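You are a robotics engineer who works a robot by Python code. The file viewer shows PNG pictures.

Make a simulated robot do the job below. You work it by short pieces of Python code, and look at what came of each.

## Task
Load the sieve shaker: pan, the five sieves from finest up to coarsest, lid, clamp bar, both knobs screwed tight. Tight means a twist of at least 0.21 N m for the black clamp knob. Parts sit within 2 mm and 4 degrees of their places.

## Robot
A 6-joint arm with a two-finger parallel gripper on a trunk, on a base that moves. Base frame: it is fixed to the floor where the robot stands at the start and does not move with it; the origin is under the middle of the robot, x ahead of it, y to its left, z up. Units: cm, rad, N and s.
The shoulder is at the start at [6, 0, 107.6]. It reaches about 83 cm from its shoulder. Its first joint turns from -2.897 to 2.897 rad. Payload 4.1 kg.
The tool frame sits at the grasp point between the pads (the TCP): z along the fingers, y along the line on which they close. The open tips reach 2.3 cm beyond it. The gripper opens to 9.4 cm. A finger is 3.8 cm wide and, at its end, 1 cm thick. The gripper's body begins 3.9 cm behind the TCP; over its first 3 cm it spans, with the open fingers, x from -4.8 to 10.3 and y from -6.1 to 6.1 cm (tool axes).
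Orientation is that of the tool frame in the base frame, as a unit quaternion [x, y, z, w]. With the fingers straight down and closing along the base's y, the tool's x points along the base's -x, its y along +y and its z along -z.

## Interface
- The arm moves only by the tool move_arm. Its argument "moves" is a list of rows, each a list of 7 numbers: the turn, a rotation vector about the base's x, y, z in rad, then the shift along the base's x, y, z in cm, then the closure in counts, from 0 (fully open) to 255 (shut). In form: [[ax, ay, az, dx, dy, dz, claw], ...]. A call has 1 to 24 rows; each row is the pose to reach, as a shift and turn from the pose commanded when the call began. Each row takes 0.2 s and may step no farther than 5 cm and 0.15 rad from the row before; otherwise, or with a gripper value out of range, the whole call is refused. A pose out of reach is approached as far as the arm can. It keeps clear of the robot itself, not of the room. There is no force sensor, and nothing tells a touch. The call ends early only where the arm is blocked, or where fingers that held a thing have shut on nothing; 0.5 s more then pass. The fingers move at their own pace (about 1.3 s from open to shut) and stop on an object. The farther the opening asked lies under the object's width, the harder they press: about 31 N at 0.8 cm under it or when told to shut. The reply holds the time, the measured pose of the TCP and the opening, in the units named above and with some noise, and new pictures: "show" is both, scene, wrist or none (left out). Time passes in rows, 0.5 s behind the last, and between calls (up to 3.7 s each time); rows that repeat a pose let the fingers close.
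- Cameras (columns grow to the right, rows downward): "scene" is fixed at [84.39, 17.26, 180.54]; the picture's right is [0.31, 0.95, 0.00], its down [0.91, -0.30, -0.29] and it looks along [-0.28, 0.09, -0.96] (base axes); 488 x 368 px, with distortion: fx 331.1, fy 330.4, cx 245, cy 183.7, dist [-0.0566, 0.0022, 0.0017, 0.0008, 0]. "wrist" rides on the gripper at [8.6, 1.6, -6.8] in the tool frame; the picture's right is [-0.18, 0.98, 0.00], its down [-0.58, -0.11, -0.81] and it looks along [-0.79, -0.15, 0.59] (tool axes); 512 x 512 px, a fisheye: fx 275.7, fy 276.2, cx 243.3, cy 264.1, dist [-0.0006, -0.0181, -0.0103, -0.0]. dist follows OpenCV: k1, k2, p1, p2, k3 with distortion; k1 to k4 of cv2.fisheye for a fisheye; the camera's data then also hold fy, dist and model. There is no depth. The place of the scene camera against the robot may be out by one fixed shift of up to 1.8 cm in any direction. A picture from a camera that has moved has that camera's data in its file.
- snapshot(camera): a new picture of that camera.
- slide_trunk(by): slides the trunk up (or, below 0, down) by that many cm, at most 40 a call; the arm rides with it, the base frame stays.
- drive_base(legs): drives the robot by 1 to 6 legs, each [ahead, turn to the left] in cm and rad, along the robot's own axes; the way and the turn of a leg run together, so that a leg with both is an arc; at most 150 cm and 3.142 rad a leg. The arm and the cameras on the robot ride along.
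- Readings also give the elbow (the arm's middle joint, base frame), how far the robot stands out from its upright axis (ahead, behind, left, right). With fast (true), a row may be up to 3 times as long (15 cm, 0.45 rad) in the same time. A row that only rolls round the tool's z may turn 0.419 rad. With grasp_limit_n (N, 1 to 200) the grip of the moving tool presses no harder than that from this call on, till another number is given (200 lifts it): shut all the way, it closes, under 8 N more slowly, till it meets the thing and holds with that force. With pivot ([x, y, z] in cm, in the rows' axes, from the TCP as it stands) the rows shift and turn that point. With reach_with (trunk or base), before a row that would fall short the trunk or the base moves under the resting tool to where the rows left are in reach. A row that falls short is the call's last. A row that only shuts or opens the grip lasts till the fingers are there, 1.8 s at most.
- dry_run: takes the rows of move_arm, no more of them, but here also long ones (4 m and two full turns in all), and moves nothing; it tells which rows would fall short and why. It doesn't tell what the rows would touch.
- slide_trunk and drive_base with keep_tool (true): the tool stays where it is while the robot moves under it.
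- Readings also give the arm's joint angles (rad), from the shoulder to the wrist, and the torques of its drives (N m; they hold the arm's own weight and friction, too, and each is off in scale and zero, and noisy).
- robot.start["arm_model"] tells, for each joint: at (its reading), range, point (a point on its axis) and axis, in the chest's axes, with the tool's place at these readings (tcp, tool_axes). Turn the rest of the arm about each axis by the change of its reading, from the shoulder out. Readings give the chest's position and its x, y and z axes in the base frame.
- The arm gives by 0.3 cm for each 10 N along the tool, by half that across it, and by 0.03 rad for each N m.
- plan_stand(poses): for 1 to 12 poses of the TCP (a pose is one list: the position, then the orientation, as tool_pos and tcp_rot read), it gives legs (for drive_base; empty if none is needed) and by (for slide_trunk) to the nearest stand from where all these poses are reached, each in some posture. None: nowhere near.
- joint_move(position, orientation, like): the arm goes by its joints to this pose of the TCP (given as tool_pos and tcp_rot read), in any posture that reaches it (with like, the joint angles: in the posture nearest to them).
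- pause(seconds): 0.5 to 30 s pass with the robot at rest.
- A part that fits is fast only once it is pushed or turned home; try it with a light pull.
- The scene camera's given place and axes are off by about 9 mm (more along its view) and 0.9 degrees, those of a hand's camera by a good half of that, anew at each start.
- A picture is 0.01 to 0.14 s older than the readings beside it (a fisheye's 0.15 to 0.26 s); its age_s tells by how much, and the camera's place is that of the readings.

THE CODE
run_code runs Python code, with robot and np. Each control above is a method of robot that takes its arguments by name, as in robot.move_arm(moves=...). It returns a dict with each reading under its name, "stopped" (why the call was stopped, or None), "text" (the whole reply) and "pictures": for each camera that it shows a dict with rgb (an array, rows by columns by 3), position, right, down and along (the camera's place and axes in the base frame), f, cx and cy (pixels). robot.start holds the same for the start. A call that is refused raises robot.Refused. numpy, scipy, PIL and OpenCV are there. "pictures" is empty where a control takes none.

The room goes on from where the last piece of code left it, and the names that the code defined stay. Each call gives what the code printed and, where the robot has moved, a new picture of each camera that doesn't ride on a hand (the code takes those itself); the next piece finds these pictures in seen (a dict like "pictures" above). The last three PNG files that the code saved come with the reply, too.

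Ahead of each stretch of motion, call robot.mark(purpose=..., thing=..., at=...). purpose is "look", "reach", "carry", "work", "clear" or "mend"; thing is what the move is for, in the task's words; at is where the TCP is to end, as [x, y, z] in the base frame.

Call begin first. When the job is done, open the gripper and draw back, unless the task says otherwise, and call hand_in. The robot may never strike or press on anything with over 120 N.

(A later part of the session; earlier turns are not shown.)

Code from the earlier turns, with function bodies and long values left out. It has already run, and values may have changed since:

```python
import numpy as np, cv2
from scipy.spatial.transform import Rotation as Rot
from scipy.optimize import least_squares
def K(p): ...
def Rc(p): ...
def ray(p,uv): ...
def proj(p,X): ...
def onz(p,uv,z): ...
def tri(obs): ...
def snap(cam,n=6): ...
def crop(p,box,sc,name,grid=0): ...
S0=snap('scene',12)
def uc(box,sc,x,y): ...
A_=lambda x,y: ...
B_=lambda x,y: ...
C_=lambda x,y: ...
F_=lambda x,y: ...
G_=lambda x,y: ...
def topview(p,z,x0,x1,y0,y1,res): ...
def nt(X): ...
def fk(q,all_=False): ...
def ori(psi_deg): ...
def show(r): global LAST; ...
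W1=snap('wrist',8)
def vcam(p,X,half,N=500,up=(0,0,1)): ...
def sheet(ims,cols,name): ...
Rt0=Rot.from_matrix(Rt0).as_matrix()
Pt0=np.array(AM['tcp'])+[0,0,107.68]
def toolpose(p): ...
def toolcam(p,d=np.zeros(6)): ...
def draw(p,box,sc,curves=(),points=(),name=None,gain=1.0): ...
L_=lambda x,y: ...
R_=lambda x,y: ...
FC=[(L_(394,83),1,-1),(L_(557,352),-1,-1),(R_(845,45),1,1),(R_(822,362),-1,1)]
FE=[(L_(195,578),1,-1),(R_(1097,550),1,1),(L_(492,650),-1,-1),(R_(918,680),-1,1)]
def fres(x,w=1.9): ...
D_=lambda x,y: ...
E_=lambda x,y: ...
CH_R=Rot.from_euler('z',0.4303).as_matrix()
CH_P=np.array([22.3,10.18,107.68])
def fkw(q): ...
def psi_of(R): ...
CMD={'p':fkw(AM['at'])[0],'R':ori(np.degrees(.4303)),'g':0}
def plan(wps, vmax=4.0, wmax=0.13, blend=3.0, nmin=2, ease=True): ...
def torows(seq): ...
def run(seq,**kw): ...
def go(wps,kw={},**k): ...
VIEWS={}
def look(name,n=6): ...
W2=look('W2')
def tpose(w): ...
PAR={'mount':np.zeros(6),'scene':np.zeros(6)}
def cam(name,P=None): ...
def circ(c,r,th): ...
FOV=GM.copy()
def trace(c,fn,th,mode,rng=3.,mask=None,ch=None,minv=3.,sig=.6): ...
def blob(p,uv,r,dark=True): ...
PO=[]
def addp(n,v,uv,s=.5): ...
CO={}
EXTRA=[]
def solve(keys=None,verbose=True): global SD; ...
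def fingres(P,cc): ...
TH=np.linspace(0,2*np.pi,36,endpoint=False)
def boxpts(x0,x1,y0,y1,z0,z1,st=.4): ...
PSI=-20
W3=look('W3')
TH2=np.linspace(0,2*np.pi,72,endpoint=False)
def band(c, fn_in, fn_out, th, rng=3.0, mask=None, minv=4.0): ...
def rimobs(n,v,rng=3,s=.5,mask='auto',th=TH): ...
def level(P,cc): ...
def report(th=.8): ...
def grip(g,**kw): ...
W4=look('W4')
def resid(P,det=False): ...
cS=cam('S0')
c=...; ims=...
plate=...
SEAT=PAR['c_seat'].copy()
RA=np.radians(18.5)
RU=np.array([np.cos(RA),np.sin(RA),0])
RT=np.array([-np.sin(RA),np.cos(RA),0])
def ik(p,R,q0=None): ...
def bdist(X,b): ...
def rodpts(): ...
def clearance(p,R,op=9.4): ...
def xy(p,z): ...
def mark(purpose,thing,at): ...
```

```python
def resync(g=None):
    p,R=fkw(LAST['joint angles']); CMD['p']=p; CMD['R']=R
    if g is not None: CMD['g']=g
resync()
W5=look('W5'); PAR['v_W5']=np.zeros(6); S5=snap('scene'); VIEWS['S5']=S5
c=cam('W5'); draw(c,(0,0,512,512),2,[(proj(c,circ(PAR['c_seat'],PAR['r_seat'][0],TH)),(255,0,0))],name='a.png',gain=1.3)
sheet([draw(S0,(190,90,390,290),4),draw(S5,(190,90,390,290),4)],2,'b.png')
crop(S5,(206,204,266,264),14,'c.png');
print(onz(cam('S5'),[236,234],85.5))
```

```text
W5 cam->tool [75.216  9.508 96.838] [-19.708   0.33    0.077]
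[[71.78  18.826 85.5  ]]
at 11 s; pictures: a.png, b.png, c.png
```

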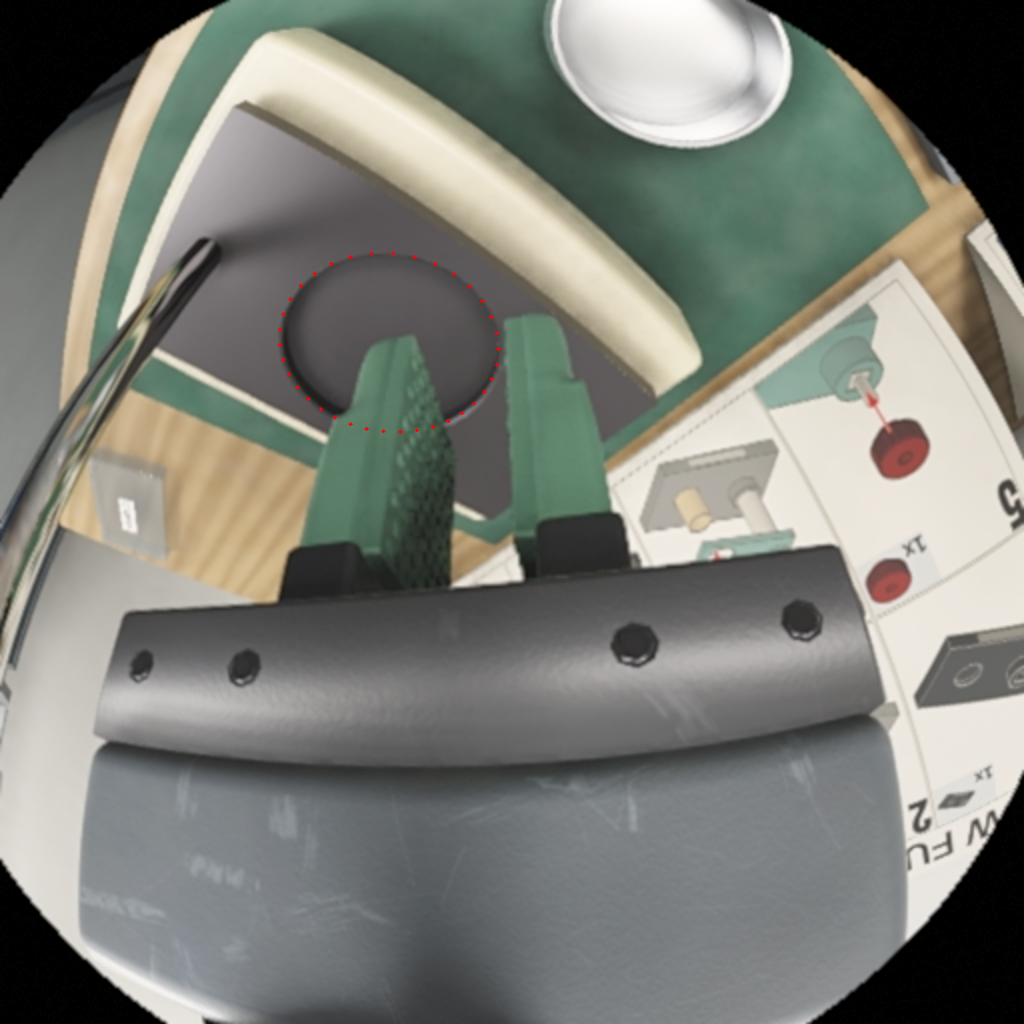

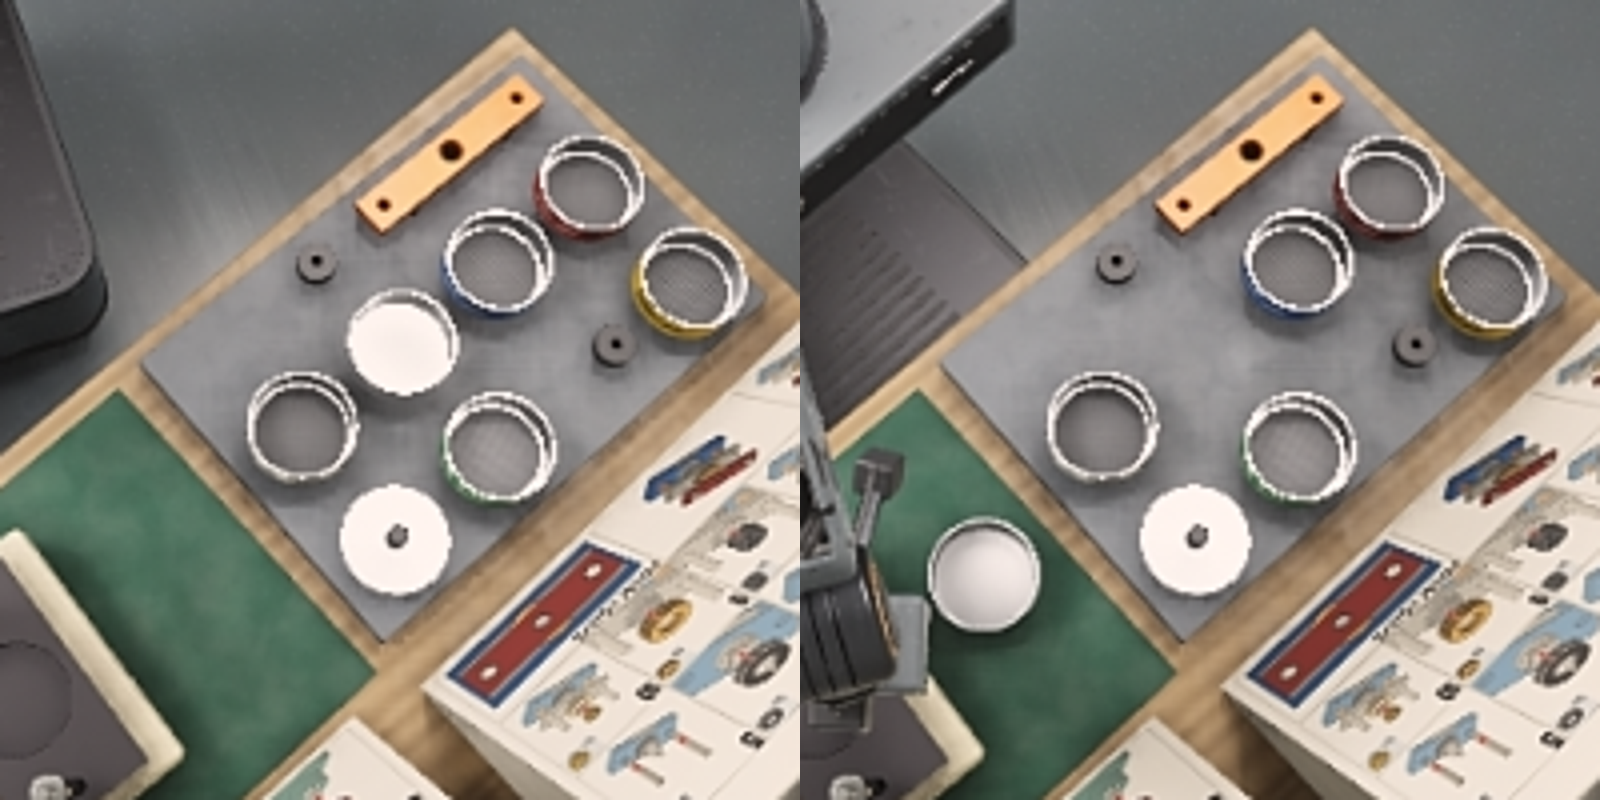

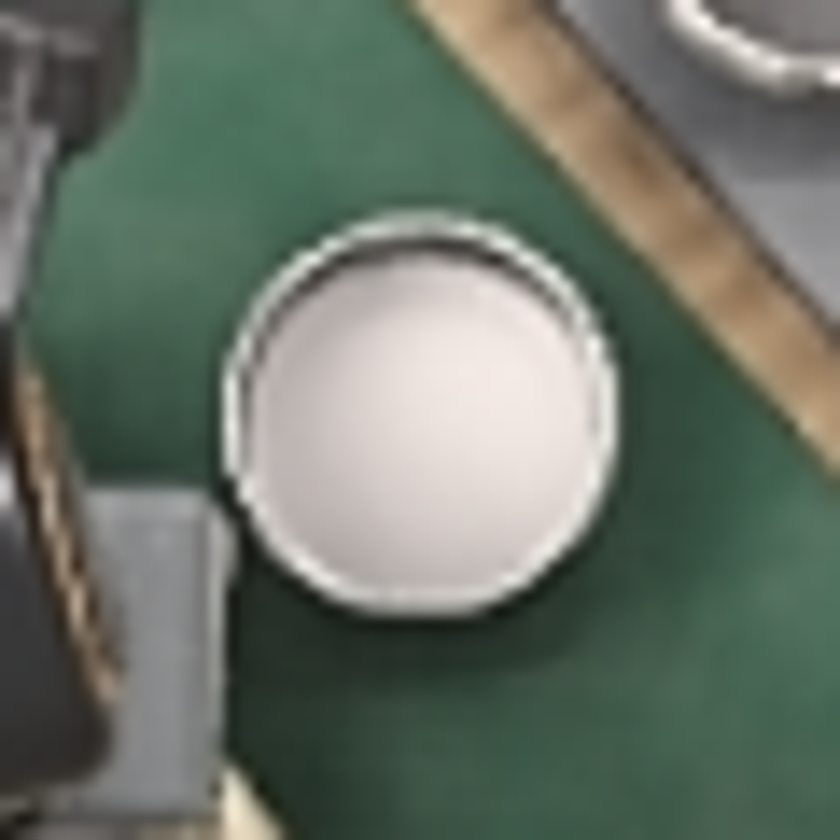

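```python
c=toolcam(W2,PAR['mount'])
def fingerlines(op):
    o=[]
    for s in(-1,1):
        y=s*(op/2+.06); o+=[[x,y,2.3] for x in np.arange(-1.84,1.85,.46)]+[[x,y,z] for x in(-1.84,1.84) for z in np.arange(-2.78,2.3,.4)]
    return np.array(o)
ims=[]
for w,op,b1,b2 in[(W3,9.4,(50,160,190,310),(320,135,460,285)),(W4,7.94,(50,160,190,310),(320,135,460,285)),(W5,1.67,(120,155,260,305),(220,145,360,295))]:
    ims+=[draw(w,b,4,[(proj(c,fingerlines(op)),(255,0,0))],gain=1.5) for b in(b1,b2)]
sheet(ims[0::2]+ims[1::2],3,'a.png')
PAR['c_pan2']=np.array([71.78,18.83,85.5])
addp('rod1b','W5',G_(208,250),.8); addp('pl2','W5',G_(236,106),.7); addp('mat3','W5',G_(930,208),.7)
M5=FOV.copy(); cv2.fillPoly(M5,[(np.array([[315,440],[360,340],[420,328],[460,440]])/2).astype(np.int32),(np.array([[502,310],[560,310],[600,460],[506,460]])/2).astype(np.int32)],0)
for it in range(2):
    CO[('seat','r_seat','W5')]=(trace(cam('W5'),lambda t:circ(PAR['c_seat'],PAR['r_seat'][0],t),TH,-1,2.5,mask=M5,minv=.7),.7)
    rimobs('pan2','W5',[6,2.5][it]); CO[('pan2','r_rim','S5')]=(trace(cam('S5'),lambda t:circ(PAR['c_pan2'],PAR['r_rim'][0],t),TH,'ridge',1.5,minv=8),.8)
    solve(None,False)
for k in ['mount','c_seat','r_seat','c_pan2','c_pan','p_mat1','p_mat3','v_W5','p_rod1b']: print(k,PAR[k],SD[k])
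report()
c=cam('W5'); draw(c,(110,0,420,230),5,[(proj(c,circ(PAR['c_seat'],PAR['r_seat'][0],TH)),(255,0,0)),(proj(c,circ(PAR['c_pan2'],PAR['r_rim'][0],TH)),(255,0,0))],name='b.png',gain=1.2);
```

```text
mount [-1.051  0.057 -0.06  -0.002 -0.003  0.003] [0.08  0.03  0.109 0.001 0.002 0.002]
c_seat [76.288  5.138 88.073] [0.095 0.069 0.132]
r_seat [3.85] [0.019]
c_pan2 [71.464 18.768 85.399] [0.089 0.053 0.133]
c_pan [60.486 39.731 86.72 ] [0.086 0.046 0.119]
p_mat1 [55.849 18.734 81.939] [0.102 0.075 0.161]
p_mat3 [82.325 29.895 82.233] [0.151 0.096 0.191]
v_W5 [-0.02  -0.001  0.008 -0.     0.     0.004] [0.046 0.044 0.036 0.002 0.002 0.003]
p_rod1b [69.415  2.861 88.077] [0.1   0.088 0.139]
('p', 'rod1b', 'W1') 2 0.9 -0.22; ('c', 'yellow', 'r_rim', 'W1') 31 0.89 0.13; ('c', 'pan', 'r_rim', 'W3') 30 1.08 0.01; v_W1 6 1.0 -0.72; v_W2 6 1.14 0.04; v_W3 6 1.37 0.81; fing 19 1.02 0.17;
at 11 s; pictures: a.png, b.png
```

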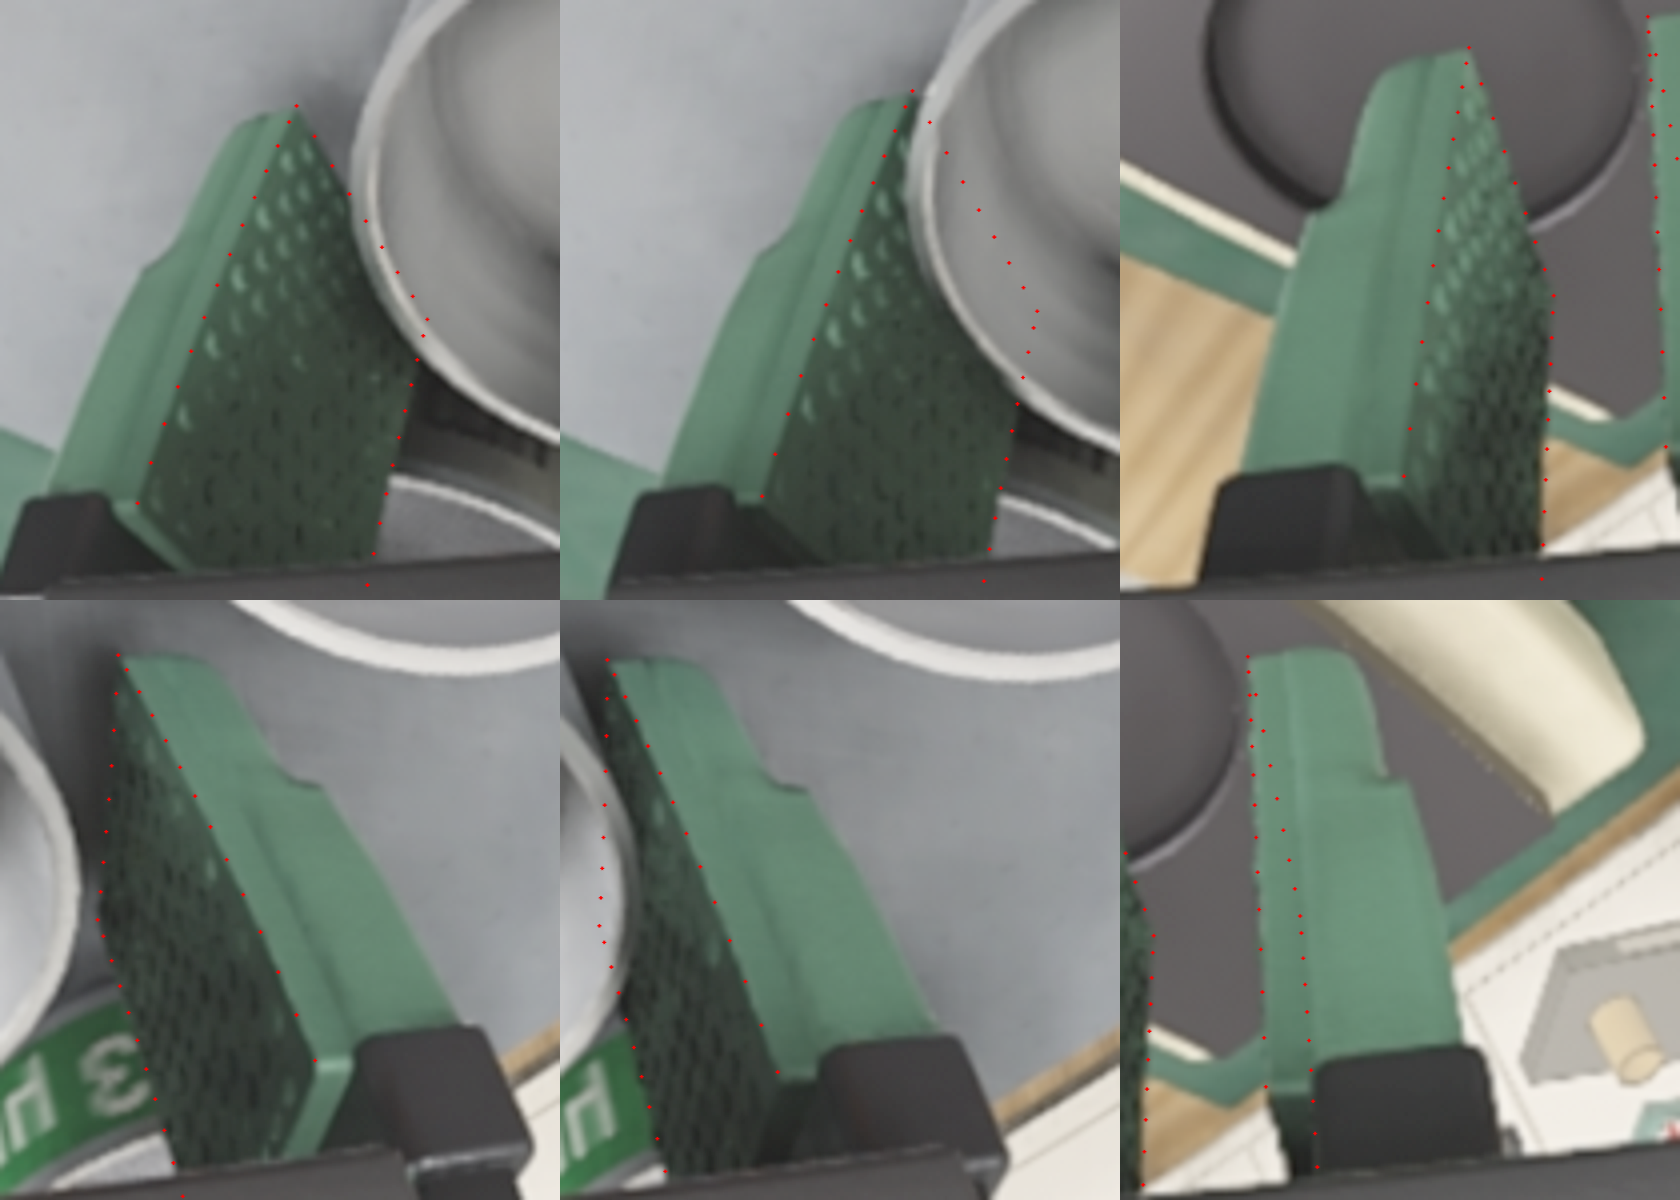

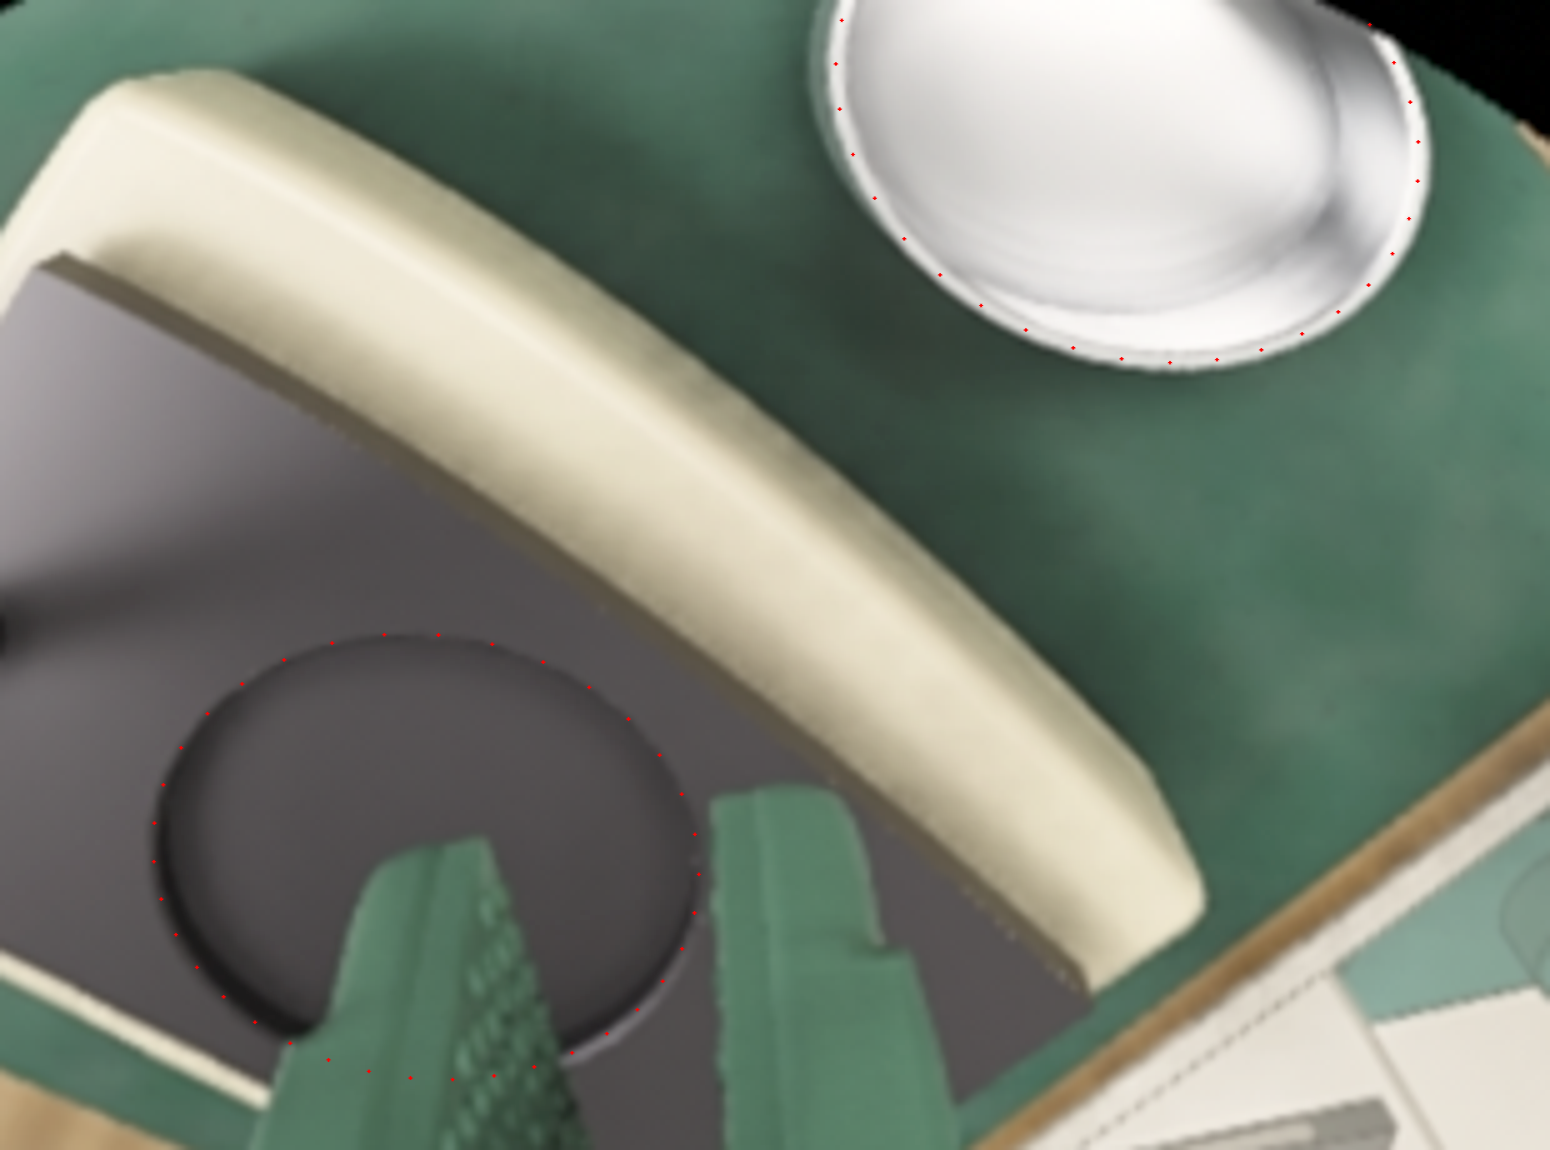

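```python
def fingres(P,cc):
    c=toolcam(W1,P['mount']); w,z1,z2,z3,hy,zt=P['fing']; r=[]
    for uv,sx,sy in FC: r+=list(proj(c,[sx*w,sy*hy,zt])[0]-uv)
    r[7]*=.2
    for (uv,sx,sy),z in zip(FE,[z1,z1,z2,z3]): r+=list(proj(c,[sx*w,sy*hy,z])[0]-uv)
    return {'fing':np.r_[np.array(r)/.6,(w-1.86)/.05,(hy-4.76)/.03,(zt-2.27)/.04]}
EXTRA[:]=[fingres,level,plate]; solve(None,False)
for k in ['mount','c_seat','c_pan2','fing']: print(k,PAR[k],SD[k])
c=PAR['c_pan2'].copy()
mark('mend','pan',c)
CMD['g']=0
go([(xy(c-1.0*RT,94),ori(PSI),0),(xy(c,90.5),ori(PSI),0),(xy(c,c[2]-.05),ori(PSI),0)],vmax=2.2,blend=1.5)
W6=look('W6'); PAR['v_W6']=np.zeros(6)
for it in range(2):
    rimobs('pan2','W6',[8,2.5][it]); solve(['v_W6'] if it==0 else None,False)
def intool(v,X):
    tp,tR=tpose(VIEWS[v]); e=PAR['v_'+v]; return (Rot.from_rotvec(e[3:])*tR).inv().apply(X-tp-e[:3])
print(PAR['v_W6'],PAR['mount'],intool('W6',PAR['c_pan2'])); report()
c=cam('W6'); draw(c,(0,0,512,330),3,[(proj(c,circ(PAR['c_pan2'],PAR['r_rim'][0],TH2)),(255,0,0))],name='a.png');
```

```text
mount [-1.018  0.058 -0.101 -0.002 -0.003  0.002] [0.051 0.027 0.075 0.001 0.002 0.002]
c_seat [76.263  5.149 88.112] [0.082 0.065 0.107]
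c_pan2 [71.433 18.778 85.434] [0.073 0.048 0.11 ]
fing [ 1.862 -2.809 -1.274 -1.202  4.779  2.271] [0.019 0.058 0.061 0.062 0.03  0.04 ]
t 13.9 stopped None pos [71.25, 18.68, 85.18] rot [0.173, 0.985, 0.0, -0.001] open 9.4
  q [0.291, 0.693, 0.0, 1.878, -0.002, 0.574, 0.487] tau [-0.33, -15.85, -0.21, -4.36, -0.01, -0.17, -0.05] chest [22.44, 10.18, 107.65] base [22.33, 10.17, 0.43]
  cmd [71.433 18.778 85.384] [-20.   0.   0.] fk [71.243 18.751 85.291] [-19.827   0.151  -0.149] meas [-19.923   0.113  -0.02 ]
W6 cam->tool [71.503 18.632 85.329] [-19.789   0.152  -0.092]
[ 0.077 -0.056  0.062  0.001 -0.001 -0.   ] [-1.018  0.052 -0.104 -0.002 -0.003  0.002] [-0.045  0.132  0.07 ]
('p', 'rod1b', 'W1') 2 0.92 -0.25; ('c', 'yellow', 'r_rim', 'W1') 31 0.89 0.14; ('c', 'pan', 'r_rim', 'W3') 30 1.07 -0.0; v_W1 6 0.95 -0.71; v_W2 6 1.21 0.02; v_W3 6 1.26 0.67; v_W5 6 0.91 0.03; v_W6 6 1.02 0.34;
at 14 s; pictures: scene, a.png
```

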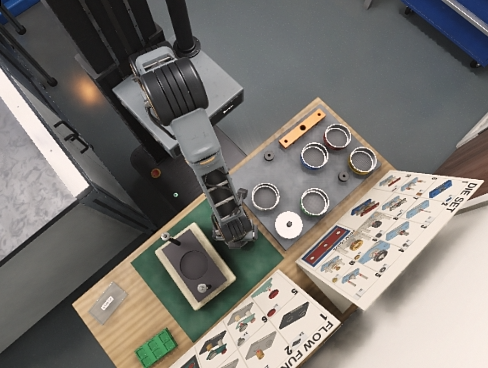

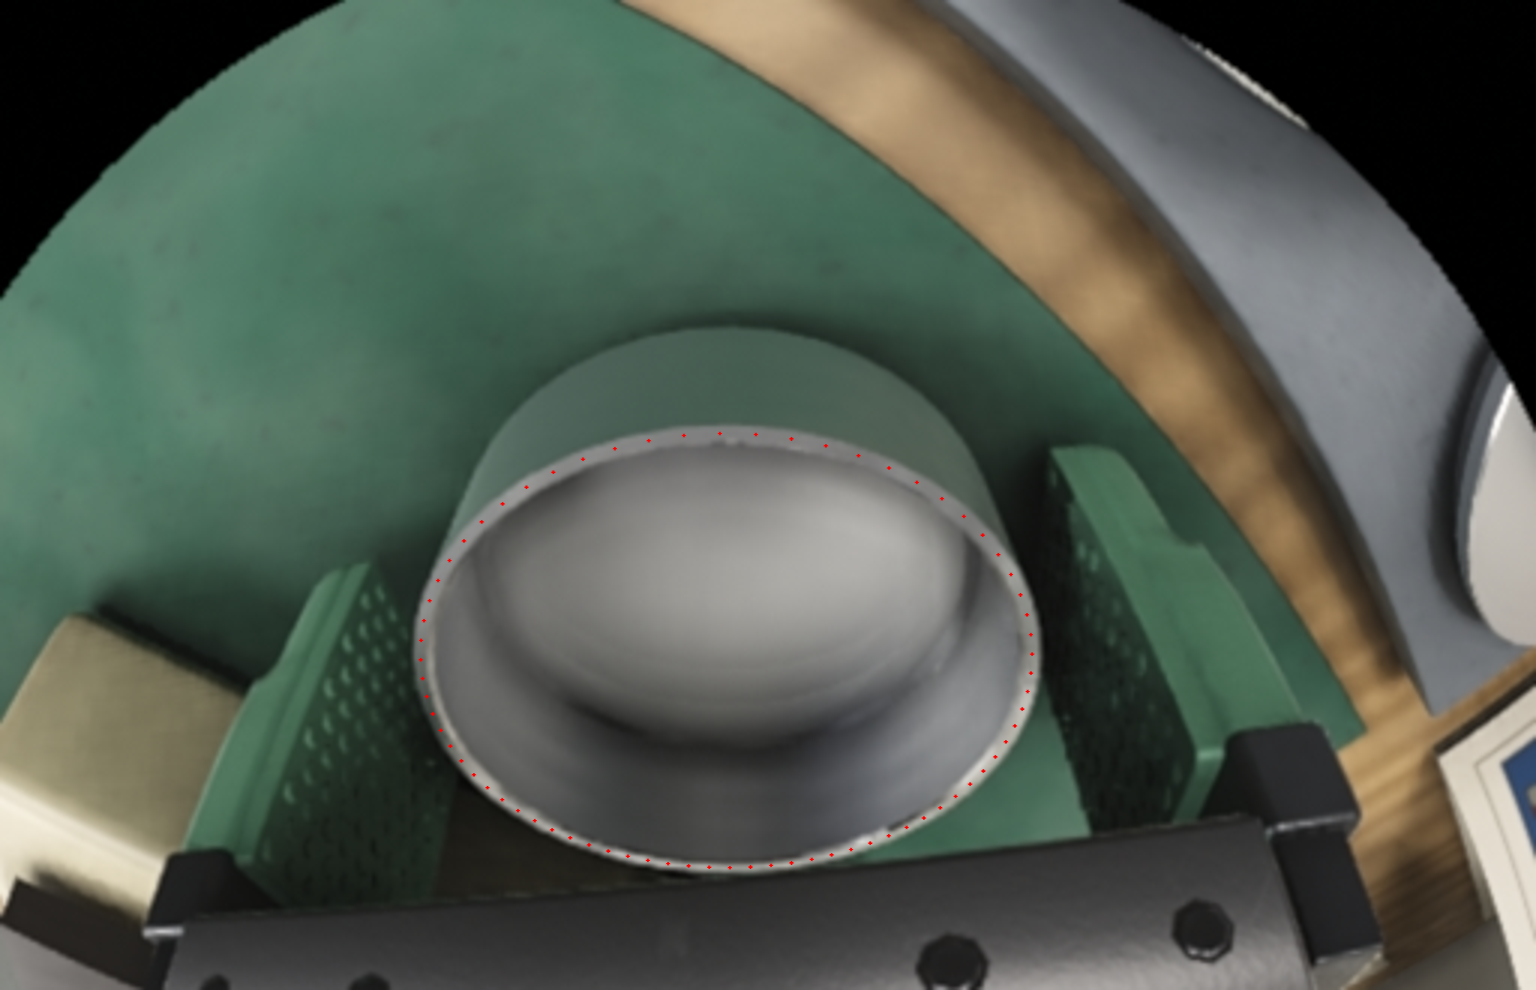

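```python
RM=FOV.copy(); cv2.fillPoly(RM,[(np.array([[60,1024],[90,600],[850,535],[940,1024]])/2).astype(np.int32)],0)
def held(w,x0=None,name=None):
    c=toolcam(w,PAR['mount']); r=PAR['r_rim'][0]; x=np.array([0,0,.1,0,0.]) if x0 is None else np.array(x0,float)
    fn=lambda x,r,t,dz=0: x[:3]+Rot.from_rotvec([x[3],x[4],0]).apply(circ([0,0,dz],r,t))
    for rng in(9,4,2):
        a=band(c,lambda t:fn(x,r-.12,t),lambda t:fn(x,r+.12,t),TH2,rng,RM,minv=3)
        s=least_squares(lambda y:np.r_[((proj(c,fn(y,r,a[:,0]))-a[:,1:3])*a[:,3:5]).sum(1)/.4,y[3]/.004,y[4]/.05],x,loss='soft_l1'); x=s.x
    print('held',x[:3],np.degrees(x[3:]),'n',len(a),'rms',round(float(np.sqrt(np.mean(s.fun**2)))*.4,2))
    if name: draw(c,(0,0,512,330),3,[(proj(c,fn(x,r,TH2)),(255,0,0)),(proj(c,fn(x,4.02,TH2[np.cos(TH2)>.3],2.6)),(0,255,0))],name=name)
    return x
held(W3,[0,0,.6,0,0]); held(W4,[0,0,.6,0,0]); held(W6)
grip(255); W7=look('W7',3); held(W7)
go([(CMD['p']+[0,0,1.5],ori(PSI),255)],vmax=1.0)
W8=look('W8',3); H=held(W8,name='a.png')
```

```text
held [0.006 0.006 0.697] [ 0.201 -0.345] n 70 rms 0.57
held [-0.023 -0.027  0.639] [ 0.106 -0.899] n 63 rms 0.58
held [-0.079  0.143  0.107] [-0.062 -0.512] n 59 rms 0.46
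t 15.1 stopped None pos [71.28, 18.69, 85.22] rot [0.173, 0.985, 0.0, -0.001] open 7.81
  q [0.291, 0.691, 0.0, 1.878, 0.0, 0.574, 0.485] tau [-0.2, -15.92, -0.2, -4.31, -0.07, -0.25, -0.02] chest [22.44, 10.18, 107.64] base [22.33, 10.17, 0.43]
  cmd [71.433 18.778 85.384] [-20.   0.   0.] fk [71.284 18.777 85.379] [-19.808   0.079  -0.04 ] meas [-19.923   0.113  -0.02 ]
W7 cam->tool [71.53  18.638 85.363] [-19.782   0.115  -0.028]
held [-0.171 -0.025  0.015] [-0.075 -0.716] n 53 rms 0.72
t 16.2 stopped None pos [71.37, 18.72, 86.67] rot [0.174, 0.985, 0.0, -0.001] open 7.81
  q [0.291, 0.658, 0.0, 1.88, 0.0, 0.607, 0.485] tau [-0.2, -15.84, -0.05, -4.64, -0.03, -0.07, -0.06] chest [22.44, 10.18, 107.64] base [22.33, 10.17, 0.43]
  cmd [71.433 18.778 86.884] [-20.   0.   0.] fk [71.325 18.782 86.789] [-19.808   0.18   -0.094] meas [-20.036   0.113  -0.02 ]
W8 cam->tool [71.57  18.602 86.789] [-19.764   0.212  -0.054]
held [-0.176 -0.027  0.02 ] [-0.037 -0.769] n 53 rms 0.67
at 16 s; pictures: scene, a.png
```

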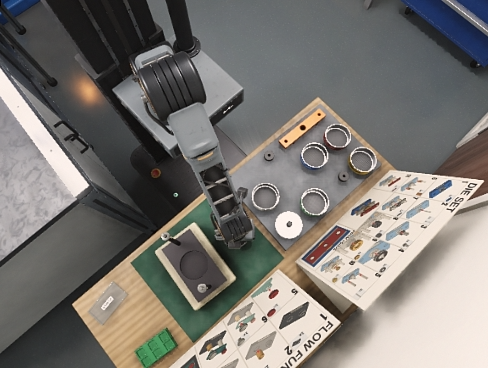

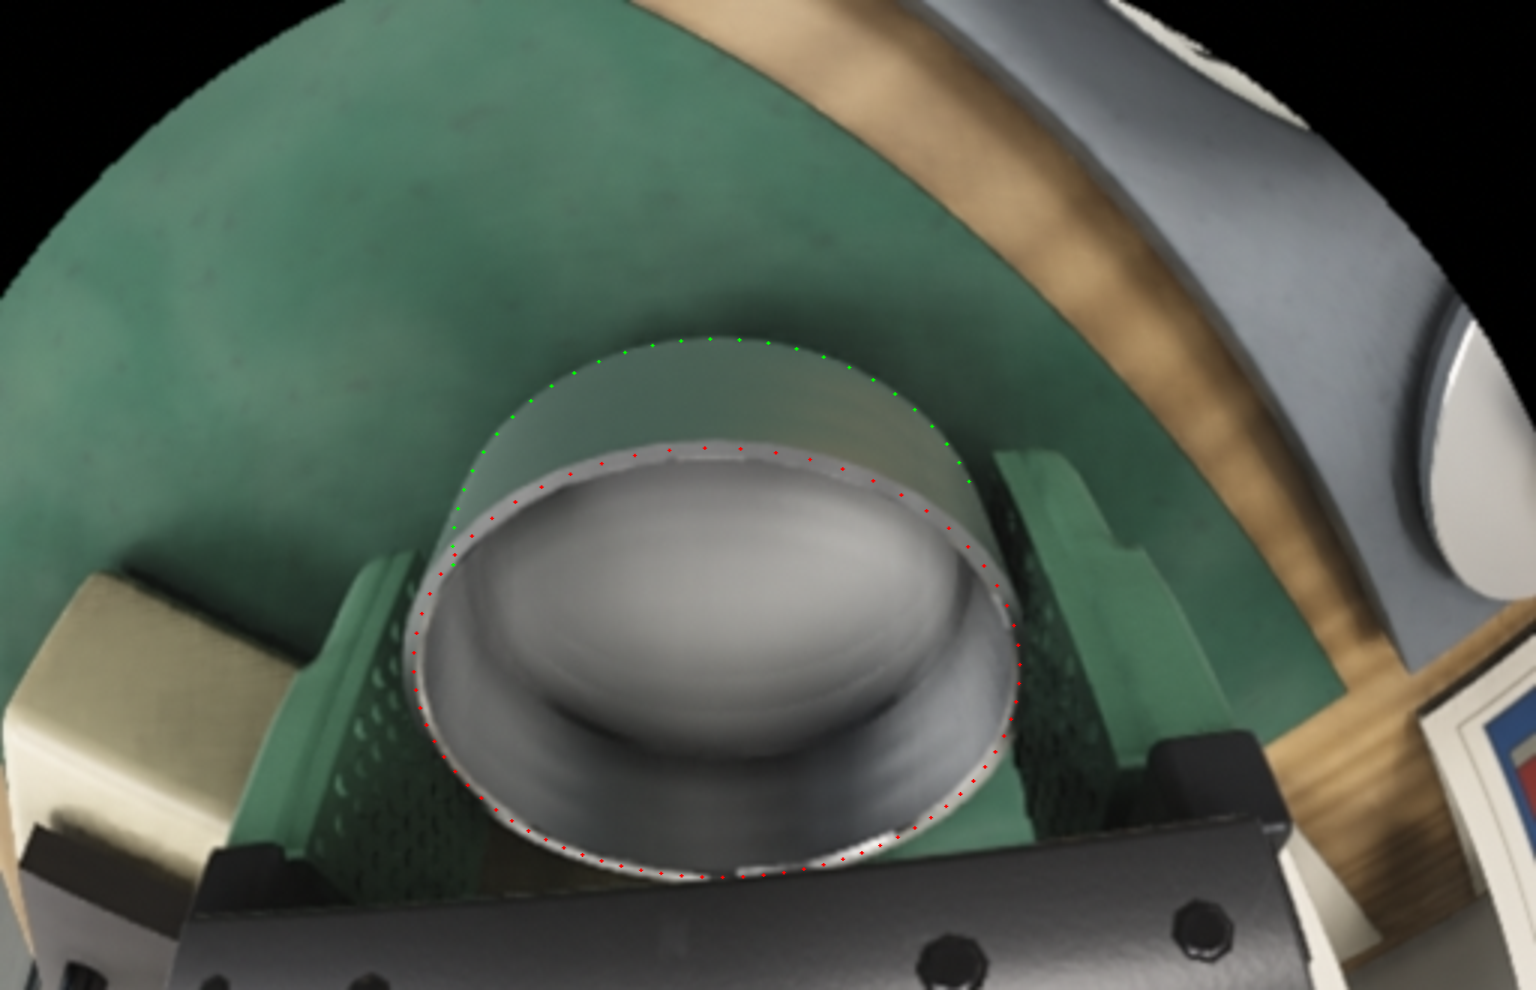

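```python
SEAT=PAR['c_seat'].copy()
def hpt(H,dz): return H[:3]+Rot.from_rotvec([H[3],H[4],0]).apply([0,0,dz])
T=SEAT-ori(PSI).apply(hpt(H,2.6)); print(T)
mark('carry','pan',T)
go([(xy(CMD['p'],94),ori(PSI),255),(xy(T+5*RT+.5*RU,94.5),ori(PSI),255),(xy(T,93.6),ori(PSI),255)],vmax=2.2,blend=2.0)
W9=look('W9'); PAR['v_W9']=np.zeros(6); H=held(W9,H)
c=cam('W9'); draw(c,(0,0,512,330),3,[(proj(c,circ(PAR['c_seat'],PAR['r_seat'][0],TH)),(255,0,0)),(proj(c,[PAR['p_rod1b'],PAR['p_pl2']]),(0,255,0))],name='a.png',gain=1.3);
```

```text
[76.05   5.257 90.705]
t 19.1 stopped None pos [75.93, 5.23, 93.54] rot [0.173, 0.985, 0.0, -0.001] open 7.81
  q [0.581, 0.623, 0.0, 1.672, 0.0, 0.846, 0.195] tau [-0.74, -17.09, -0.17, -5.88, -0.04, -0.13, 0.03] chest [22.43, 10.18, 107.64] base [22.33, 10.17, 0.43]
  cmd [76.05   5.257 93.6  ] [-20.   0.   0.] fk [75.996  5.347 93.615] [-19.808  -0.025   0.004] meas [-19.923   0.113  -0.02 ]
W9 cam->tool [76.044  5.164 93.59 ] [-19.791   0.07   -0.039]
held [-0.183 -0.031  0.039] [ 0.034 -0.864] n 45 rms 0.81
at 19 s; pictures: scene, a.png
```

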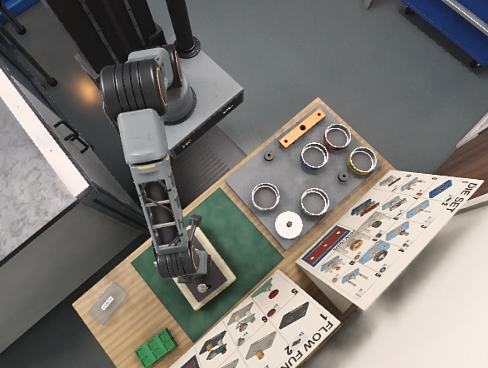

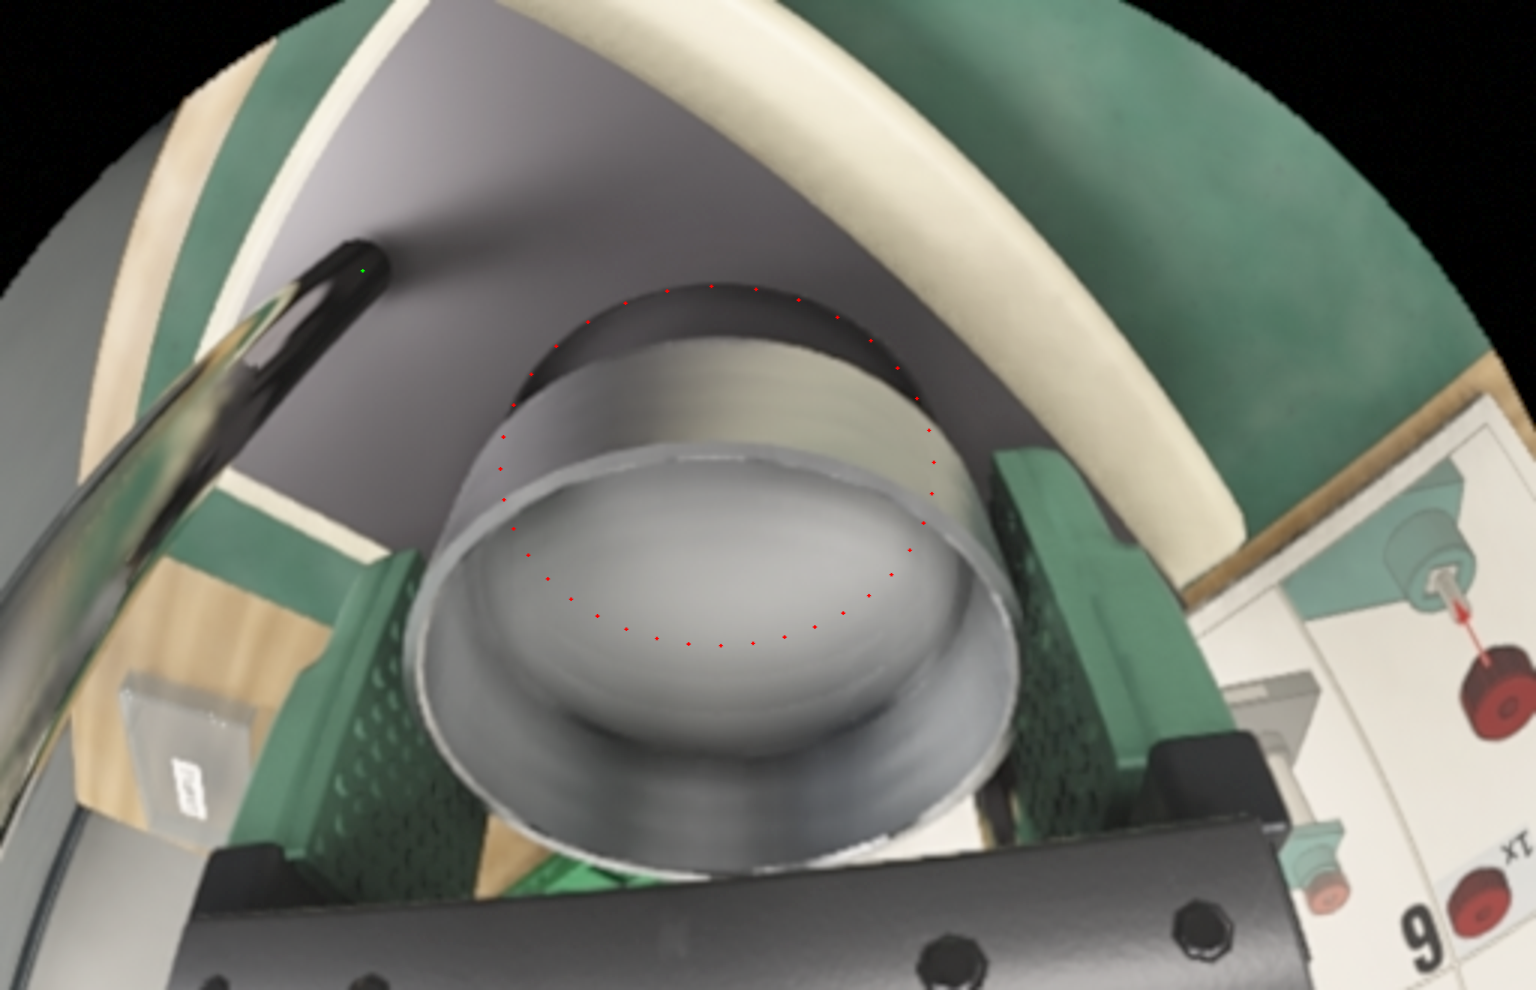

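```python
def arcfit(c,x0,r,th,mode,rngs=(4,2),free_r=False,minv=1.,mask=None,ch=None):
    x=np.r_[x0,r].astype(float); x00=x.copy()
    for rng in rngs:
        a=trace(c,lambda t:circ(x[:3],x[3],t),th,mode,rng,mask,ch=ch,minv=minv)
        s=least_squares(lambda y:np.r_[((proj(c,circ(y[:3],y[3],a[:,0]))-a[:,1:3])*a[:,3:5]).sum(1)/.3,(y[2]-x00[2])/.001,(y[3]-r)/(.3 if free_r else .001)],x,loss='soft_l1',x_scale='jac'); x=s.x
    print('  arc',x,'n',len(a),'/',len(th),'rms',round(float(np.sqrt(np.mean(s.fun**2)))*.3,2))
    return x
tcw=toolcam(W9,PAR['mount']); st=intool('W9',PAR['c_seat']); print(st)
A60=np.radians(np.arange(-48,70,3.))
for fr in (False,True):
    a=arcfit(tcw,st,3.88,A60,'abs',free_r=fr); b=arcfit(tcw,hpt(H,2.6),4.01,A60,'abs',free_r=fr)
```

```text
[-0.29  -0.093  5.529]
  arc [-0.27  -0.04   5.529  3.88 ] n 40 / 40 rms 0.16
  arc [-0.164 -0.011  2.638  4.01 ] n 40 / 40 rms 0.48
  arc [-0.307 -0.046  5.529  3.913] n 40 / 40 rms 0.11
  arc [-0.218 -0.022  2.638  4.057] n 40 / 40 rms 0.42
at 19 s; pictures: none, as the robot has not moved
```

```python
T=CMD['p']+ori(PSI).apply([-.12,-.025,0])
go([(xy(T,92.0),ori(PSI),255),(xy(T,90.68),ori(PSI),255)],vmax=.7,blend=.4)
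W10=look('W10'); H10=held(W10,H,'a.png')
```

```text
t 20.4 stopped None pos [76.04, 5.27, 90.81] rot [0.173, 0.985, 0.0, 0.0] open 7.81
  q [0.583, 0.677, 0.0, 1.674, -0.002, 0.792, 0.195] tau [0.74, -14.17, -0.29, -5.04, -0.24, -0.17, -0.11] chest [22.42, 10.19, 107.66] base [22.33, 10.17, 0.432]
  cmd [76.154  5.192 90.68 ] [-20.   0.   0.] fk [76.024  5.218 90.924] [-19.842   0.071  -0.097] meas [-19.923   0.      0.   ]
W10 cam->tool [76.209  5.199 91.03 ] [-19.869   0.185   0.057]
held [-0.187 -0.027  0.036] [ 0.057 -1.155] n 54 rms 0.74
at 20 s; pictures: scene, a.png
```

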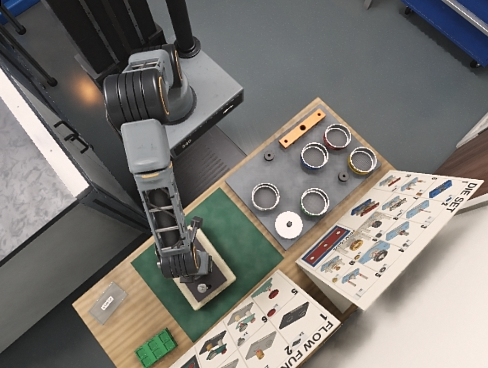

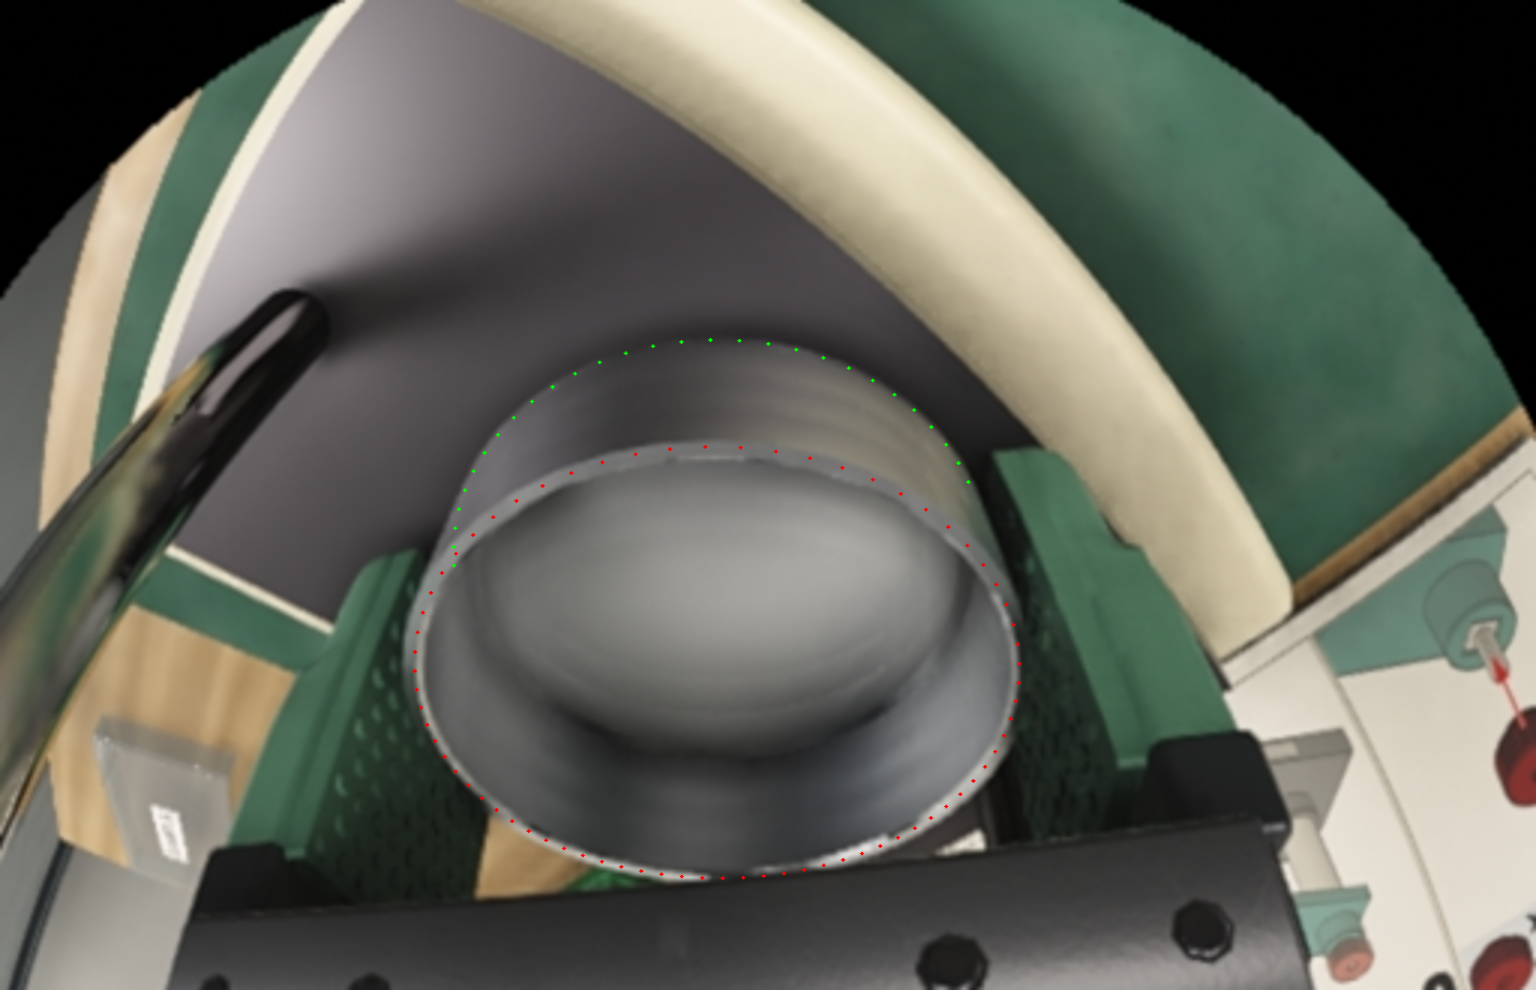

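```python
mark('work','pan',xy(T,90.9))
run([(xy(T,90.4),ori(PSI),255)])
W11=look('W11'); H11=held(W11,H10)
```

```text
t 20.8 stopped None pos [76.04, 5.27, 90.81] rot [0.172, 0.985, 0.0, 0.001] open 7.81
  q [0.581, 0.679, 0.0, 1.67, 0.0, 0.791, 0.194] tau [-0.04, -11.16, -0.37, -3.04, -0.09, -0.75, 0.0] chest [22.16, 10.22, 107.78] base [22.33, 10.17, 0.432]
  cmd [76.154  5.192 90.4  ] [-20.   0.   0.] fk [76.18   5.319 90.932] [-19.751  -0.082   0.016] meas [-19.81   -0.113   0.02 ]
W11 cam->tool [76.21   5.198 91.027] [-19.826   0.132   0.106]
held [-0.189 -0.027  0.036] [ 0.08  -1.099] n 54 rms 0.72
at 21 s; pictures: scene
```

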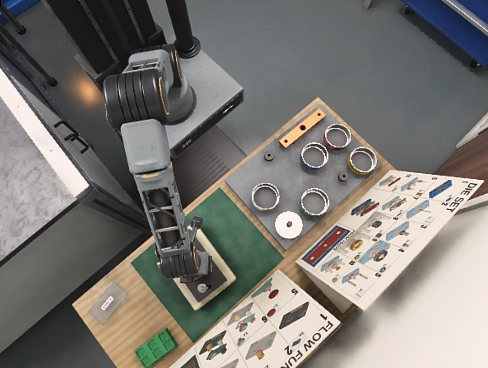

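```python
def tpose(w):
    if 'tp2' not in w:
        if 'read' in w:
            f=fkw(w['read']['joint angles']); cp,cR=toolpose(w)
            p=(f[0]+np.array(w['read']['tool_pos'])+[0,0,.03]+cp)/3
            R=Rot.concatenate([f[1],Rot.from_quat(w['read']['tcp_rot']),Rot.from_matrix(cR)]).mean([1,1,2])
            w['tp2']=(p,R)
        else: w['tp2']=(Pt0,Rot.from_matrix(Rt0))
    return w['tp2']
mark('clear','pan',xy(T,95.5))
run([(xy(T,90.87),ori(PSI),255),(xy(T,90.87),ori(PSI),0)])
W12=look('W12'); H12=held(W12,H11,'a.png'); PAR['v_W12']=np.zeros(6)
tp,tR=tpose(W12); print('pan rim in base',tp+tR.apply(H12[:3]))
solve(None,False); report()
for k in PAR:
    if k[0] in 'cmvr': print(k,PAR[k],SD[k])
```

```text
t 21.7 stopped None pos [76.14, 5.13, 90.82] rot [0.172, 0.985, 0.0, 0.0] open 9.39
  q [0.583, 0.681, 0.0, 1.67, 0.0, 0.791, 0.194] tau [-0.25, -16.75, -0.26, -5.74, -0.02, -0.08, -0.01] chest [22.35, 10.16, 107.56] base [22.33, 10.17, 0.43]
  cmd [76.154  5.192 90.87 ] [-20.   0.   0.] fk [76.132  5.227 90.834] [-19.865   0.031  -0.006] meas [-19.81   0.     0.  ]
W12 cam->tool [76.385  5.114 90.832] [-19.828   0.052   0.01 ]
held [-0.053  0.015 -0.139] [ 0.164 -0.758] n 56 rms 0.57
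pan rim in base [76.274  5.153 90.978]
('p', 'rod1b', 'W1') 2 0.92 -0.23; ('c', 'yellow', 'r_rim', 'W1') 31 0.88 0.13; ('c', 'pan', 'r_rim', 'W3') 30 1.06 0.0; v_W1 6 1.05 -0.66; v_W2 6 0.98 -0.02; v_W3 6 1.22 0.68; v_W6 6 0.85 0.34; 
mount [-1.026  0.059 -0.082 -0.002 -0.004  0.003] [0.049 0.026 0.072 0.001 0.002 0.002]
c_pan [60.507 39.745 86.693] [0.06  0.043 0.084]
c_green [70.336 43.585 86.685] [0.072 0.052 0.088]
c_red [53.189 58.427 86.687] [0.085 0.082 0.089]
c_white [64.085 30.476 86.678] [0.057 0.037 0.086]
c_blue [56.861 49.072 86.682] [0.07  0.057 0.086]
c_yellow [62.985 62.648 86.688] [0.091 0.09  0.089]
r_rim [3.904] [0.009]
v_W0 [-0.053 -0.088 -0.013 -0.001  0.001 -0.001] [0.101 0.103 0.055 0.002 0.002 0.002]
v_W1 [ 0.041 -0.015 -0.07  -0.001 -0.002 -0.003] [0.045 0.04  0.038 0.001 0.002 0.002]
v_W2 [-0.081  0.007 -0.01  -0.     0.     0.005] [0.045 0.04  0.031 0.001 0.001 0.002]
v_W3 [ 0.02   0.107  0.037  0.003 -0.    -0.002] [0.04  0.047 0.037 0.002 0.002 0.002]
c_seat [76.296  5.098 88.077] [0.078 0.061 0.106]
r_seat [3.854] [0.019]
v_W5 [-0.035 -0.007 -0.016 -0.002  0.001  0.004] [0.044 0.039 0.036 0.002 0.002 0.003]
c_pan2 [71.478 18.757 85.257] [0.061 0.041 0.092]
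v_W6 [ 0.047 -0.034  0.066  0.001 -0.001 -0.   ] [0.044 0.037 0.054 0.002 0.002 0.003]
v_W9 [0. 0. 0. 0. 0. 0.] [0.05  0.05  0.04  0.002 0.002 0.003]
v_W12 [0. 0. 0. 0. 0. 0.] [0.05  0.05  0.04  0.002 0.002 0.003]
at 22 s; pictures: scene, a.png
```

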